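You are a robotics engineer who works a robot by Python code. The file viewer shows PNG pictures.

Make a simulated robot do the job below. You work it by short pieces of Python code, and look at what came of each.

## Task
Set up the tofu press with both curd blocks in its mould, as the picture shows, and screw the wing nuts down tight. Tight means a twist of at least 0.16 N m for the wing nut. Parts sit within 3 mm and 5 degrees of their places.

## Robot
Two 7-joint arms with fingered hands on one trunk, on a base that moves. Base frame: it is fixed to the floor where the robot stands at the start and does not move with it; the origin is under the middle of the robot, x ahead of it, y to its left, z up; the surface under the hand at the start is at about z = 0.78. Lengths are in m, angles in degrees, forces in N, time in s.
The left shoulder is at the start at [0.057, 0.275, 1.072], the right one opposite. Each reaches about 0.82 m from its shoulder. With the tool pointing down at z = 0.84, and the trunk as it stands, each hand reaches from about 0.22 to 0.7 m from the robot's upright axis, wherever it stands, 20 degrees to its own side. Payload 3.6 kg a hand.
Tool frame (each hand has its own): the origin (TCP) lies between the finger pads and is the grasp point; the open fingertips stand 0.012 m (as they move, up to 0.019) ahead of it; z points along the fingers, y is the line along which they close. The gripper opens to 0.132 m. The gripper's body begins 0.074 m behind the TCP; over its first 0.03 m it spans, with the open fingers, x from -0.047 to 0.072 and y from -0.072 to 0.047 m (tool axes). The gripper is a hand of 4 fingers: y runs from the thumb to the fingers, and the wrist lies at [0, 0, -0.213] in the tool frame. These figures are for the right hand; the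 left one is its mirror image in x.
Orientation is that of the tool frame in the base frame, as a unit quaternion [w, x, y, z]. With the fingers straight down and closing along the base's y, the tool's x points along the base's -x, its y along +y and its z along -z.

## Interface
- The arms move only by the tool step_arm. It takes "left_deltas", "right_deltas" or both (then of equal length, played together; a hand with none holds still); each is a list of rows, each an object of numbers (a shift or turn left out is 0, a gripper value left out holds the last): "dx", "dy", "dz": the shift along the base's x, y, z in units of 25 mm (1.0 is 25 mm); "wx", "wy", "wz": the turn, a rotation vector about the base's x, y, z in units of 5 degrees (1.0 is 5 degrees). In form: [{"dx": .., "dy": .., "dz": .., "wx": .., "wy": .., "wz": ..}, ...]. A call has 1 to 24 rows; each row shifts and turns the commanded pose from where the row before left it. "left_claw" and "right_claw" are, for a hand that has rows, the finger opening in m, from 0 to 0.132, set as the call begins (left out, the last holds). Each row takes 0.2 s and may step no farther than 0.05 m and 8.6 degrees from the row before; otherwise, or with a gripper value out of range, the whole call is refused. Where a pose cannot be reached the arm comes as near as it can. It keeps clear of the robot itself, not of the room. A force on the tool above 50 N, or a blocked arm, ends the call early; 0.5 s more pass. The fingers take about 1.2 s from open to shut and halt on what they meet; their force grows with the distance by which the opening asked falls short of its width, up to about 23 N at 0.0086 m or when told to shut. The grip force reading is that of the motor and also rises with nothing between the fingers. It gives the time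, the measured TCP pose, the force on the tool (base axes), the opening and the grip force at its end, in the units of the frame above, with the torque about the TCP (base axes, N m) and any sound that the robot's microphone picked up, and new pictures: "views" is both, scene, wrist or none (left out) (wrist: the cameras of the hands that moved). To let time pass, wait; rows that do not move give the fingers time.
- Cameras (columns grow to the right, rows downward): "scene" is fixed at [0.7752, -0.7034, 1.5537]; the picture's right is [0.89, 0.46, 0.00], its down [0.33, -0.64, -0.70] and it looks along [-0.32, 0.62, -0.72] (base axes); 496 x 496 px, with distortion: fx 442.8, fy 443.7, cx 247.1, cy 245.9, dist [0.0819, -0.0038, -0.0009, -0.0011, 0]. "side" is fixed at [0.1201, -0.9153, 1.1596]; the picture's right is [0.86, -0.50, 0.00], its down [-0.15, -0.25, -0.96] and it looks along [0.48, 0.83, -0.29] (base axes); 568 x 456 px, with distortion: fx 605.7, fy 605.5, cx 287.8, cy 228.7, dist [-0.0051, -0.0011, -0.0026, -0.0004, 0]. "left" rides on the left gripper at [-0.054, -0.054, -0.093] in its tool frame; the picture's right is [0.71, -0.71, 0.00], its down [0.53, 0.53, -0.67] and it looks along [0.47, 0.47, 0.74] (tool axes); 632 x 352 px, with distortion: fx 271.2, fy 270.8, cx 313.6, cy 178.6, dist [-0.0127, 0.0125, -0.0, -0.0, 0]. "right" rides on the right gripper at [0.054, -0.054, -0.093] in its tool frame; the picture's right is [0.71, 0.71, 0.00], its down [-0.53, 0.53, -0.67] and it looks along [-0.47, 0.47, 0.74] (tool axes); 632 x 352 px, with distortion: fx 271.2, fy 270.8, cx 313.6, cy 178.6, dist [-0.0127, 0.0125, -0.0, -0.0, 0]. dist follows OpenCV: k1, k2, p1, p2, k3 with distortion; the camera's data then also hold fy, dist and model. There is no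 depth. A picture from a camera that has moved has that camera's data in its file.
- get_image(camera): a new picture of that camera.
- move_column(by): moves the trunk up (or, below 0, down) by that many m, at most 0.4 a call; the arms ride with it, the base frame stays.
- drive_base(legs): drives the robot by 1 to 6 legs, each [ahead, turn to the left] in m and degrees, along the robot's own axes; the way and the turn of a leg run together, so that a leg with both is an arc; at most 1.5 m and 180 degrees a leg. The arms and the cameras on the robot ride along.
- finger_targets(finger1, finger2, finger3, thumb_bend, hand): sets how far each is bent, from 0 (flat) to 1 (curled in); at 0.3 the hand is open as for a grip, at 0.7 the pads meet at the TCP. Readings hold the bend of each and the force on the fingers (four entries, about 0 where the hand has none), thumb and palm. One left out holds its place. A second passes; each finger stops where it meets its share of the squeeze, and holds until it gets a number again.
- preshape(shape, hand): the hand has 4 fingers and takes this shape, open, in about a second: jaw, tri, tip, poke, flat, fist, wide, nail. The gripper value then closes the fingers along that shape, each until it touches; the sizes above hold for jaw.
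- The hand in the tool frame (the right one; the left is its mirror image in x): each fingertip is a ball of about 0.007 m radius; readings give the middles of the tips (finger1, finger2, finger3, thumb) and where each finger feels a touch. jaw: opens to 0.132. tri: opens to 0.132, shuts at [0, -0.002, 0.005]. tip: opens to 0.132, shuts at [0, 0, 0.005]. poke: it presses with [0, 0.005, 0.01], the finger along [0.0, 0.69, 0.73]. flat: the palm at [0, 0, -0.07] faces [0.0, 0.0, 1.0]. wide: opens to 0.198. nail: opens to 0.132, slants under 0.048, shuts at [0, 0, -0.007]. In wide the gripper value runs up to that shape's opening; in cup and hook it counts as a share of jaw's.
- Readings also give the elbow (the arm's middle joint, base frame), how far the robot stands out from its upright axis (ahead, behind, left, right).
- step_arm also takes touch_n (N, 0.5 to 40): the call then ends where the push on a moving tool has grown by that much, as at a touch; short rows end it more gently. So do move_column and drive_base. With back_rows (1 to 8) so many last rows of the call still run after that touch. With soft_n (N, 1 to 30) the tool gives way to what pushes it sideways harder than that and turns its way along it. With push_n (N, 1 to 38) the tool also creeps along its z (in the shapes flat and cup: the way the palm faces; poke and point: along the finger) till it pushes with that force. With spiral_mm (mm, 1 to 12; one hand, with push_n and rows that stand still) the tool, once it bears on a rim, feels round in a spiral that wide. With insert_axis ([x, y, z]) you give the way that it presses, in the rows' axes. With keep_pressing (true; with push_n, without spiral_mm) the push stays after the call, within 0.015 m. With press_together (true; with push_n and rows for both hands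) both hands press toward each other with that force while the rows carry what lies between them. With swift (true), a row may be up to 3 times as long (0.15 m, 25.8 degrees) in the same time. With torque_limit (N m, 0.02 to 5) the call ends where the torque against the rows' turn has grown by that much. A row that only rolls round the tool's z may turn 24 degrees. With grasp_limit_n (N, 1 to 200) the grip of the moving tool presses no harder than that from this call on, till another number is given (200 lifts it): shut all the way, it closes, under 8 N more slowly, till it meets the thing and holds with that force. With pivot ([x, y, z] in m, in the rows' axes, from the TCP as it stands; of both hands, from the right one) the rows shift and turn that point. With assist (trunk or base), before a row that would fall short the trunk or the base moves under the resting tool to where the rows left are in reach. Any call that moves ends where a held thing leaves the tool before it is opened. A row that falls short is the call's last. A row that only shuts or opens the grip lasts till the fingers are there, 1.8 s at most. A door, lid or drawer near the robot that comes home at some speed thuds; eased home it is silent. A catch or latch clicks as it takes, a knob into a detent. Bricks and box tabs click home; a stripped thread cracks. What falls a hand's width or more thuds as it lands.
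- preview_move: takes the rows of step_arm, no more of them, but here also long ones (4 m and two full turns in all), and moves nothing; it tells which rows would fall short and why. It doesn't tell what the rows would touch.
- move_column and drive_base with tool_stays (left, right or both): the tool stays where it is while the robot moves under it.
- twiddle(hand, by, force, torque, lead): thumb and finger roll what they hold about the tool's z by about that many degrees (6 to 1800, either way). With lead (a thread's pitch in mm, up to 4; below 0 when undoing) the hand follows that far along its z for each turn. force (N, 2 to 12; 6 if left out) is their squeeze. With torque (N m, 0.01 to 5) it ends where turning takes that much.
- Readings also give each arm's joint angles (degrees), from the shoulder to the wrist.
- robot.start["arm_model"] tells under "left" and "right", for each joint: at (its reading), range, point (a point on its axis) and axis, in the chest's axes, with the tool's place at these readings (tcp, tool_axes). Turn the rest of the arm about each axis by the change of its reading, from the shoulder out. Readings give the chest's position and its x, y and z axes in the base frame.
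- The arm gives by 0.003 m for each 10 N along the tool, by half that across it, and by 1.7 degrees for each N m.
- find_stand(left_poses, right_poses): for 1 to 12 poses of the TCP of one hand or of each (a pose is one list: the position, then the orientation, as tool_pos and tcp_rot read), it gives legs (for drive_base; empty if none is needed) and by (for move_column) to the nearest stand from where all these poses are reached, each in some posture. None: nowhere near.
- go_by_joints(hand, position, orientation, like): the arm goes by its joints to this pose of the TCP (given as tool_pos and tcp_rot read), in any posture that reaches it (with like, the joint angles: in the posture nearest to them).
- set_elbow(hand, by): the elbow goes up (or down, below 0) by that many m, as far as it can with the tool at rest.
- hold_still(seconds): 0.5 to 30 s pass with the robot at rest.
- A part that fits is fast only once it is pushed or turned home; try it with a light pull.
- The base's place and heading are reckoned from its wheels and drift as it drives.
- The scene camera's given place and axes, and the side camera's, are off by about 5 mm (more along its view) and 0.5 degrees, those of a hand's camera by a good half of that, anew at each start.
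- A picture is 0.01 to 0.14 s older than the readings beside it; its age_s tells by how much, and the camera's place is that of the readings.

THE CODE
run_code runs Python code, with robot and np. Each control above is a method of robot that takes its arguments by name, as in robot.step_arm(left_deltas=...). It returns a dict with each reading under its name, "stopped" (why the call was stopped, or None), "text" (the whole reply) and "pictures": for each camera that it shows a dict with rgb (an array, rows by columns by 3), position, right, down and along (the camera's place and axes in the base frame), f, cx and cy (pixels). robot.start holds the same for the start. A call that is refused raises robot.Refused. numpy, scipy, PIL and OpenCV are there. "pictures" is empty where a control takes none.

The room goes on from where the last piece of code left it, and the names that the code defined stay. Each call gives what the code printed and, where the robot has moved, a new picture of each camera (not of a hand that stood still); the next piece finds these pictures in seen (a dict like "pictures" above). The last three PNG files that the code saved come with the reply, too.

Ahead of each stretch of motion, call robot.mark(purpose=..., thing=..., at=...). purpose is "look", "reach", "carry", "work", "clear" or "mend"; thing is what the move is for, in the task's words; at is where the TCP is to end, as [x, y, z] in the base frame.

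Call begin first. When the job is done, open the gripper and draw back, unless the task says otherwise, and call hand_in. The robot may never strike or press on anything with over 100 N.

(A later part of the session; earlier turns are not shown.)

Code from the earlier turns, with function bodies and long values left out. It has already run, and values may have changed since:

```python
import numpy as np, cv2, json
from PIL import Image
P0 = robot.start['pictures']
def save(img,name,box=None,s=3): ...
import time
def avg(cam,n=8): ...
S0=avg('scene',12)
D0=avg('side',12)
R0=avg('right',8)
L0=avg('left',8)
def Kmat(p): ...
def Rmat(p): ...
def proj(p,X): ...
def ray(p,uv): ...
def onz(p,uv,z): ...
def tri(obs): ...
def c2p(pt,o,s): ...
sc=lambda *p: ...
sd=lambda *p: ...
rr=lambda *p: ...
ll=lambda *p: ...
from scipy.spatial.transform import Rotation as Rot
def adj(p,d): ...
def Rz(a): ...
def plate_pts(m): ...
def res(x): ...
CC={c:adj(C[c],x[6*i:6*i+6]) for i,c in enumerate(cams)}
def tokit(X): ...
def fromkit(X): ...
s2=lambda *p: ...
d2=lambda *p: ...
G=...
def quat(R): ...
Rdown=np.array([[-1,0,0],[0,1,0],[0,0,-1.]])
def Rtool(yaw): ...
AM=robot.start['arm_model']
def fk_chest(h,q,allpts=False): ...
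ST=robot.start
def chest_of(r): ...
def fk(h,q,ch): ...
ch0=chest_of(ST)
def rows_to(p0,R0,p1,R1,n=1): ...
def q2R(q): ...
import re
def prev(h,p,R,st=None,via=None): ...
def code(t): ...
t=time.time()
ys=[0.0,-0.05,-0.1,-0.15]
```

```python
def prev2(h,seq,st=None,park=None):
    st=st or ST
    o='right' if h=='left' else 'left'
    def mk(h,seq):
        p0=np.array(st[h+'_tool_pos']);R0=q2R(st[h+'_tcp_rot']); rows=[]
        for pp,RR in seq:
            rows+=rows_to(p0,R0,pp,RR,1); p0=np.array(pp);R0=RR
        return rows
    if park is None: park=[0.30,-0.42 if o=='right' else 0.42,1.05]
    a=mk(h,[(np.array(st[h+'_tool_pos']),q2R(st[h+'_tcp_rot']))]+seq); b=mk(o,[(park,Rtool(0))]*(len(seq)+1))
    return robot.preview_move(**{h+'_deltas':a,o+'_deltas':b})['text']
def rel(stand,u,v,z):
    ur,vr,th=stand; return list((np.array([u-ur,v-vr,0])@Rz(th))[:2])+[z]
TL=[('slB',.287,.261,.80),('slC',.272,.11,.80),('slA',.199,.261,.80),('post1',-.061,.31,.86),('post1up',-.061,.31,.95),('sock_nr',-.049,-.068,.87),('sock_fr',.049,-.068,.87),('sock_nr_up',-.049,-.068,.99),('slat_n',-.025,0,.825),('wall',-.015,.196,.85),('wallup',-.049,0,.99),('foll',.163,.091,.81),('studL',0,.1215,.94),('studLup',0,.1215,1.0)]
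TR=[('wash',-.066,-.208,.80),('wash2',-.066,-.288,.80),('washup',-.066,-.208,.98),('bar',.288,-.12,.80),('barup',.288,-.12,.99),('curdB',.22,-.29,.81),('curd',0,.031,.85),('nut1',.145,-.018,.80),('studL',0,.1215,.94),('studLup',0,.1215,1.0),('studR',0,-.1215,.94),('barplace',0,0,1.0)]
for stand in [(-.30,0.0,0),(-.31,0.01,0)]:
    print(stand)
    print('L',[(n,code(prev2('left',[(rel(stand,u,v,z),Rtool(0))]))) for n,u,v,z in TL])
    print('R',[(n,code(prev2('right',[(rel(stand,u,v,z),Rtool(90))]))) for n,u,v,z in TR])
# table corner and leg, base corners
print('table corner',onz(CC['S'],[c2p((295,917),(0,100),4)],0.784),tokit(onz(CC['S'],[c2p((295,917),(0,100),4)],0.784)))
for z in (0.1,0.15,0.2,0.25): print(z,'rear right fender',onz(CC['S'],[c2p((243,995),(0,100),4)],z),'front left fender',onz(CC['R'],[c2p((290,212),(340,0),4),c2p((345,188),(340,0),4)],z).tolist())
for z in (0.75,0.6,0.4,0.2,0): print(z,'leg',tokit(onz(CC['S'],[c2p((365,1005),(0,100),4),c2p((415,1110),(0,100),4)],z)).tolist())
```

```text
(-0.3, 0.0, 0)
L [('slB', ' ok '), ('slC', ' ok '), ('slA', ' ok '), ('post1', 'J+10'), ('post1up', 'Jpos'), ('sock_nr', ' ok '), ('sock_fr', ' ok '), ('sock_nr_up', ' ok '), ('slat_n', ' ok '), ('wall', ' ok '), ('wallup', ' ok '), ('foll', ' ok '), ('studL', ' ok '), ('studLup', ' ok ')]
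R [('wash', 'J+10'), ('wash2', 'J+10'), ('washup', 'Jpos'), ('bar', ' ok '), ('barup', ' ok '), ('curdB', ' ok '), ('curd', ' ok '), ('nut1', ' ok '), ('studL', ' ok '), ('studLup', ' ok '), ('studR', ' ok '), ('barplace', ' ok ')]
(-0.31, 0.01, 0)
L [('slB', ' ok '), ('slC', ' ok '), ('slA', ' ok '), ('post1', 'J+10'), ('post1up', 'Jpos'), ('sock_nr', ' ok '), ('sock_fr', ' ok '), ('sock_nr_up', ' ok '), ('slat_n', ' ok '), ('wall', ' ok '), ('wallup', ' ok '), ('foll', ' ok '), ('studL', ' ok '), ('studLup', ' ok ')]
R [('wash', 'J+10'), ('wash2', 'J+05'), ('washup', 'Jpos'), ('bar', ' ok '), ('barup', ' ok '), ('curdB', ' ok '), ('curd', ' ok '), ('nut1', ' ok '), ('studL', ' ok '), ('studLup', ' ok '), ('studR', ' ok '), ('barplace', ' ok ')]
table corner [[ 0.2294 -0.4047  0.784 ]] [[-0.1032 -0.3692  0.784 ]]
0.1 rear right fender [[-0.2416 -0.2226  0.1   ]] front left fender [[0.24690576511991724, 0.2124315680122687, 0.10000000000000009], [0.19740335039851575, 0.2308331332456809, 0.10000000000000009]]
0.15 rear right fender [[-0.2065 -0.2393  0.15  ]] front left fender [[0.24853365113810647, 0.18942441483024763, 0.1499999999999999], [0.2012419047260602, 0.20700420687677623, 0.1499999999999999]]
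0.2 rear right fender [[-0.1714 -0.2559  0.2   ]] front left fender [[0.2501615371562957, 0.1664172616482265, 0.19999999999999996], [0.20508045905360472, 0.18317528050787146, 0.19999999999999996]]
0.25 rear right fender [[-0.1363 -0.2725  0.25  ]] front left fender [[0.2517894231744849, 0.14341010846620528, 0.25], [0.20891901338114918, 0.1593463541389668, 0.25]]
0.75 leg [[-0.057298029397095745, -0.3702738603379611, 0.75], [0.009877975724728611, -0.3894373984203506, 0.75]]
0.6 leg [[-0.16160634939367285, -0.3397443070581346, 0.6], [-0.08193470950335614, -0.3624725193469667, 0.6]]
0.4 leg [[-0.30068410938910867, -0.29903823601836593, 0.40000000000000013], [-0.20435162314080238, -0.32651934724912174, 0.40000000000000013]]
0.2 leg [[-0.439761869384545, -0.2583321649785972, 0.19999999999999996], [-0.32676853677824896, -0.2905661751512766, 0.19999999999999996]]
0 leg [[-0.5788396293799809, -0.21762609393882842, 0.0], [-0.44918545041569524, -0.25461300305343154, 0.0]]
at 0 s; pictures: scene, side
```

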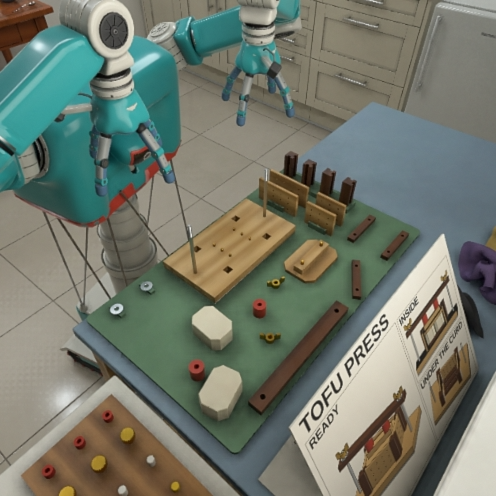

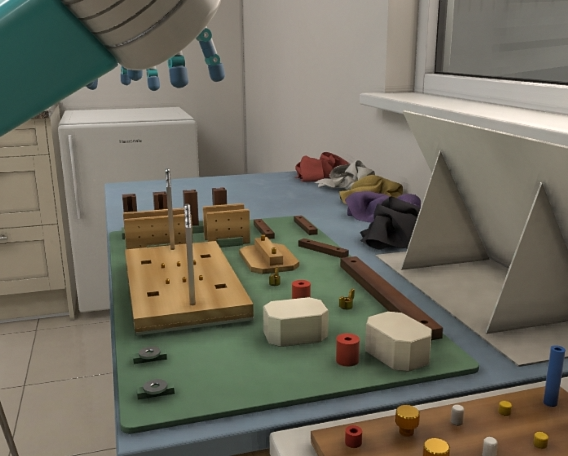

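```python
def onplane(p,uv,P,n):
    d=ray(p,uv); o=np.array(p['position']); t=((np.array(P)-o)@n)/(d@n); return o+d*t[:,None]
s3=lambda *p:c2p(p,(70,0),5)
for h,pts in (('right',[(358,640),(428,775),(487,855),(497,888)]),('left',[(1030,372),(1068,465),(1095,532),(1103,563)])):
    T=np.array(ST[h+'_tool_pos']);R=q2R(ST[h+'_tcp_rot'])
    print(h,(onplane(CC['S'],[s3(*p) for p in pts],T,R[:,1])-T)@R)
def overlay(p,box,s,polys=(),pts=(),name=None,gam=1.0):
    x0,y0,x1,y1=box
    img=p['rgb'][y0:y1,x0:x1]
    if gam!=1: img=(255*(img/255.)**gam).astype(np.uint8)
    im=cv2.resize(img,None,fx=s,fy=s,interpolation=cv2.INTER_CUBIC)
    f=lambda uv:((np.array(uv)-[x0,y0]+.5)*s-.5)
    for P in polys:
        q=f(proj(p,P)); cv2.polylines(im,[(q*16).astype(np.int32)],False,(255,0,255),1,cv2.LINE_AA,4)
    for X in pts:
        q=f(proj(p,X)[0]); cv2.drawMarker(im,(int(round(q[0])),int(round(q[1]))),(0,255,255),cv2.MARKER_CROSS,8,1)
    if name: Image.fromarray(im).save(name)
    return im
def ball_outline(p,c,r,n=32):
    o=np.array(p['position']); d=c-o; L=np.linalg.norm(d); d/=L
    a=np.cross(d,[0,0,1.]); a/=np.linalg.norm(a); b=np.cross(d,a)
    rr_=r*np.sqrt(1-r*r/L/L); cc=c-d*r*r/L
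    t=np.linspace(0,2*np.pi,n+1); return cc+rr_*(np.outer(np.cos(t),a)+np.outer(np.sin(t),b))
def tips(st,h): return np.array(st[h+'_fingertips'])@q2R(st[h+'_tcp_rot']).T+st[h+'_tool_pos']
allt=list(tips(ST,'left'))+list(tips(ST,'right'))
overlay(CC['S'],(85,70,305,205),6,[ball_outline(CC['S'],c,.007) for c in allt],name='a.png')
overlay(CC['D'],(75,20,235,100),8,[ball_outline(CC['D'],c,.007) for c in allt],name='b.png')
im1=overlay(CC['L'],(0,0,632,352),2,[ball_outline(CC['L'],c,.007) for c in tips(ST,'left')])
im2=overlay(CC['R'],(0,0,632,352),2,[ball_outline(CC['R'],c,.007) for c in tips(ST,'right')])
Image.fromarray(np.vstack([im1,im2])).save('c.png')
```

```text
right [[-0.0346  0.     -0.0745]
 [-0.0517  0.     -0.0327]
 [-0.0696  0.     -0.0086]
 [-0.0714  0.      0.0036]]
left [[-0.0349 -0.     -0.0673]
 [-0.053  -0.     -0.0343]
 [-0.0665  0.     -0.0094]
 [-0.0709 -0.      0.0028]]
at 0 s; pictures: a.png, b.png, c.png
```

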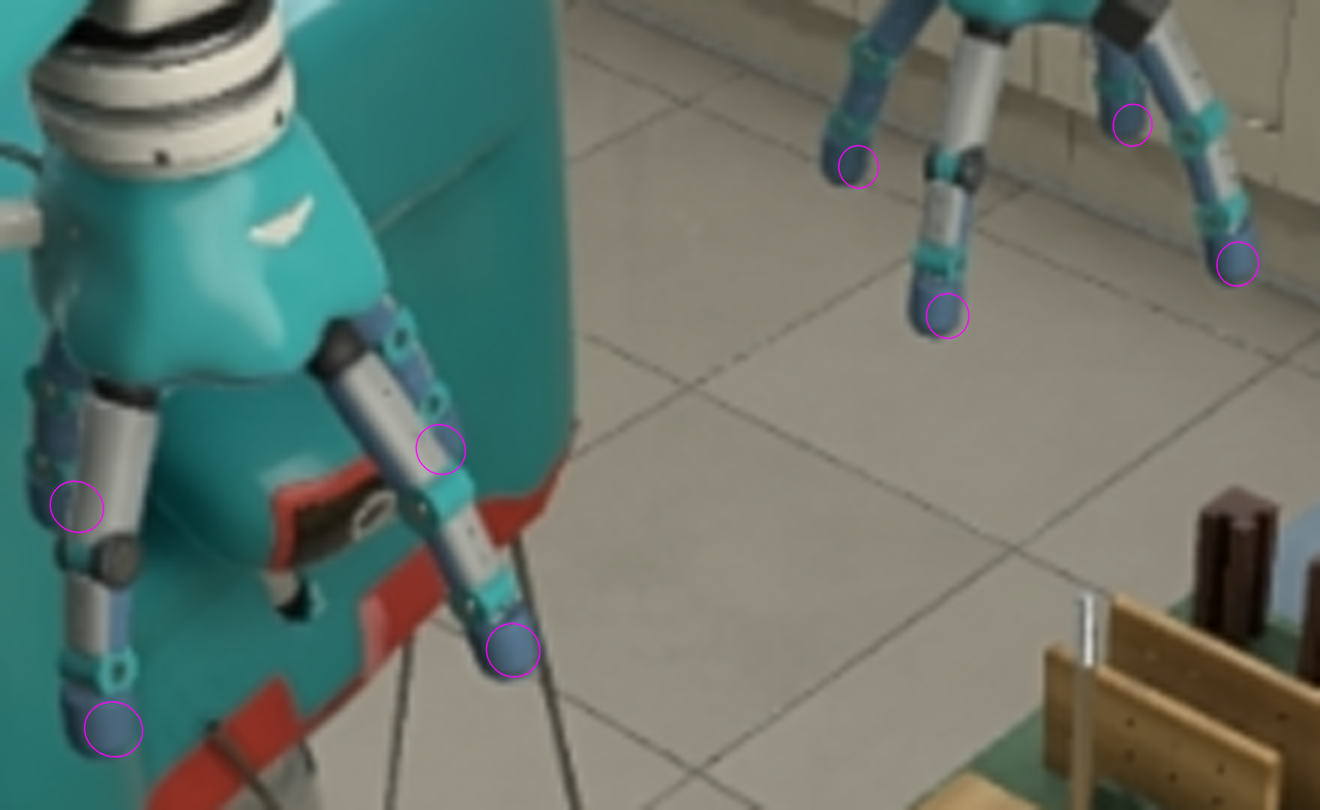

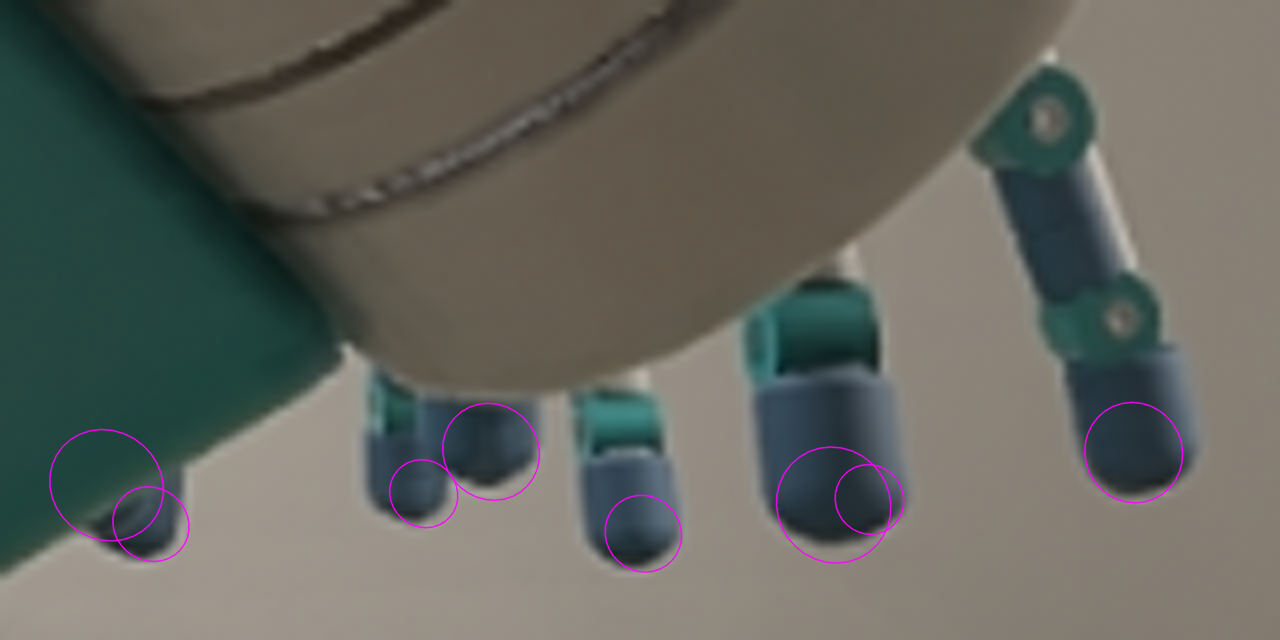

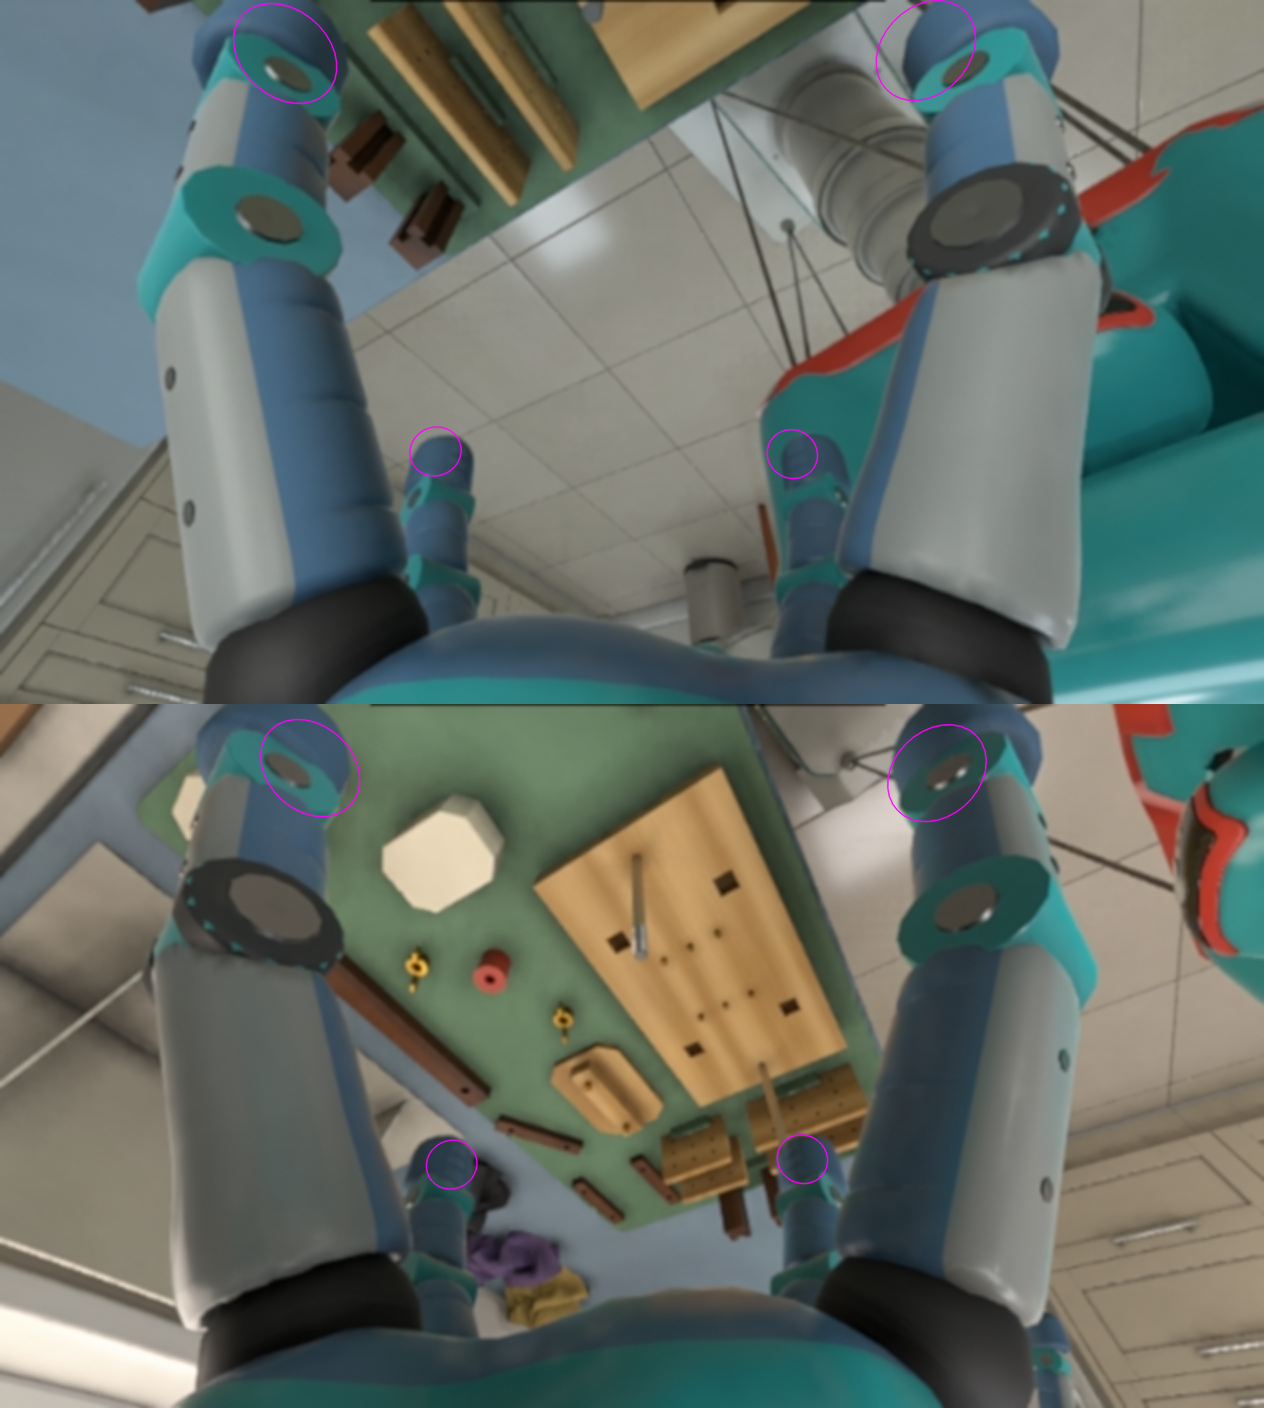

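```python
print(L0['position'],P0['left']['position'],R0['position'],P0['right']['position'])
r=robot.get_image(camera='left'); print(r.keys()); print(r['pictures']['left']['position'])
for h,p in (('left',L0),('right',R0)):
    R=q2R(ST[h+'_tcp_rot']); print(h,(p['position']-np.array(ST[h+'_tool_pos']))@R, Rmat(p)@R)
print(repr(L0['position']),repr(ST['left_tool_pos']),repr(ST['left_tcp_rot']), L0['right'].tolist())
print(ST['text'][:300])
r=robot.preview_move(left_deltas=[dict(dx=0)]); print(r.keys(), r['text'])
r=robot.preview_move(right_deltas=[dict(dx=0)]); print(r['text'])
print([m for m in dir(robot) if not m.startswith('_')])
```

```text
[0.4673 0.0124 1.1939] [0.4673 0.0124 1.1939] [ 0.2823 -0.3035  1.2206] [ 0.2823 -0.3035  1.2206]
dict_keys(['stopped', 'text', 'taken', 'pictures'])
[0.4673 0.0124 1.1939]
left [-0.0524 -0.054  -0.0923] [[ 0.7059 -0.7084  0.0015]
 [ 0.5275  0.5242 -0.6686]
 [ 0.4728  0.4727  0.7436]]
right [ 0.0542 -0.0539 -0.0938] [[ 0.7068  0.7074 -0.0008]
 [-0.5264  0.5252 -0.6686]
 [-0.4725  0.473   0.7436]]
array([0.4673, 0.0124, 1.1939]) [0.4148, 0.0665, 1.1017] [-0.001, 0.001, 1.0, 0.0] [-0.7073, -0.7069, -0.0001]
clock: 0.0
left_tool_pos: [0.4148, 0.0665, 1.1017]
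left_tcp_rot: [-0.001, 0.001, 1.0, 0.0]
left_wrist_force: [-0.2, -0.7, 0.7]
left_wrist_torque: [-0.02, 0.02, 0.01]
left_gripper_width: 0.1318
left_grip_force: 0.1
left_shape: jaw
left_bend: [0.3, 0.3, 0.3, 0.3]
left_finger forces: [0.1, 0.1, 0.1, 0.
dict_keys(['stopped', 'text', 'every row is in reach', 'left fingertips at the last pose, as now bent (base frame)', 'pictures']) every row is in reach
left fingertips at the last pose, as now bent (base frame): [[0.486, 0.067, 1.098], [0.413, 0.14, 1.098], [0.34, 0.067, 1.098], [0.413, -0.006, 1.098]]
every row is in reach
right fingertips at the last pose, as now bent (base frame): [[0.264, -0.249, 1.124], [0.336, -0.177, 1.124], [0.408, -0.249, 1.124], [0.336, -0.322, 1.124]]
['Refused', 'start']
at 0 s; pictures: scene, side
```

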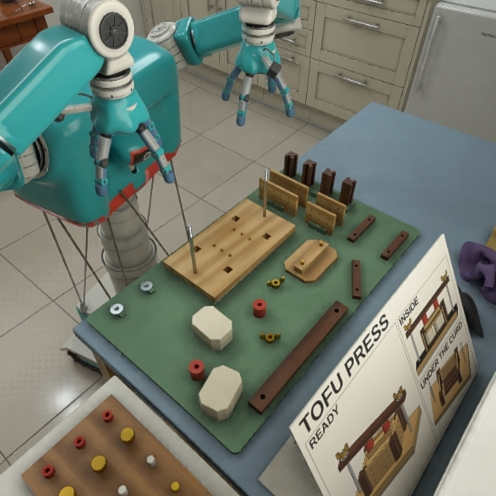

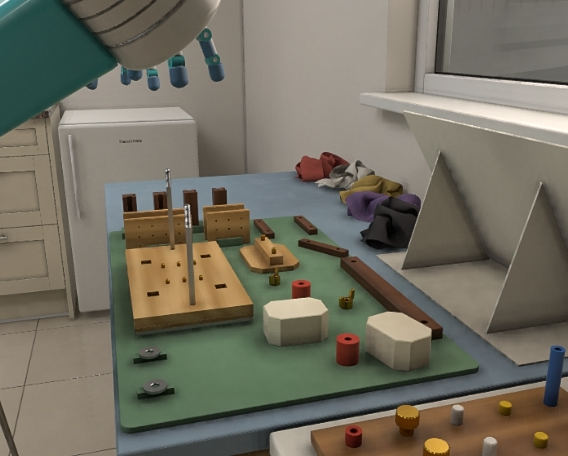

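```python
def kz(c,f,pts,z): return (tokit(onz(CC[c],[f(*p) for p in pts],z))[:,:2]*1000).round(1).tolist()
print('curdA',kz('R',rr,[(303,166),(365,186),(436,283),(432,340),(291,421),(231,406),(156,314),(156,260)],.8285))
print('curdB',kz('D',sd,[(1066,694),(1078,662),(1148,646),(1191,650),(1321,712),(1325,742),(1241,768),(1179,764)],.8285))
print('foll',kz('R',rr,[(578,840),(590,808),(693,757),(745,768),(858,900),(845,935),(770,980),(700,965)],.7985))
print('foll',kz('D',sd,[(558,405),(577,384),(737,376),(797,448),(770,466),(650,477),(604,470)],.7985))
print('rib',kz('D',sd,[(680,429),(732,425),(620,352)],.8145))
print('bar',kz('S',sc,[(716,1086),(764,1121),(1112,712),(1069,683)],.8056))
print('slA',kz('S',sc,[(1110,428),(1130,440),(1222,348),(1203,339)],.801))
save(S0['rgb'],'a.png',(180,225,350,430),7)
save(D0['rgb'],'b.png',(230,205,450,380),7)
save(S0['rgb'],'c.png',(390,265,470,385),11)
```

```text
curdA [[95.0, -223.1], [84.2, -210.3], [85.3, -179.3], [97.7, -166.9], [152.1, -170.0], [164.2, -183.4], [161.4, -215.6], [149.1, -226.5]]
curdB [[193.6, -266.8], [206.5, -246.8], [232.8, -242.5], [244.6, -249.4], [262.3, -301.0], [253.6, -318.9], [222.3, -326.2], [206.4, -318.6]]
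foll [[205.0, 42.7], [189.4, 30.4], [137.1, 29.8], [122.2, 45.9], [120.9, 138.5], [137.3, 155.7], [183.1, 164.5], [205.4, 138.0]]
foll [[119.2, 128.7], [134.0, 155.1], [208.1, 144.2], [205.5, 43.3], [188.0, 25.8], [136.5, 28.3], [120.1, 41.9]]
rib [[152.4, 38.5], [174.6, 36.8], [153.0, 147.9]]
bar [[275.8, -264.7], [301.6, -263.1], [302.8, 21.5], [275.9, 23.1]]
slA [[189.6, 206.7], [204.1, 205.5], [205.2, 313.9], [191.8, 313.9]]
at 0 s; pictures: a.png, b.png, c.png
```

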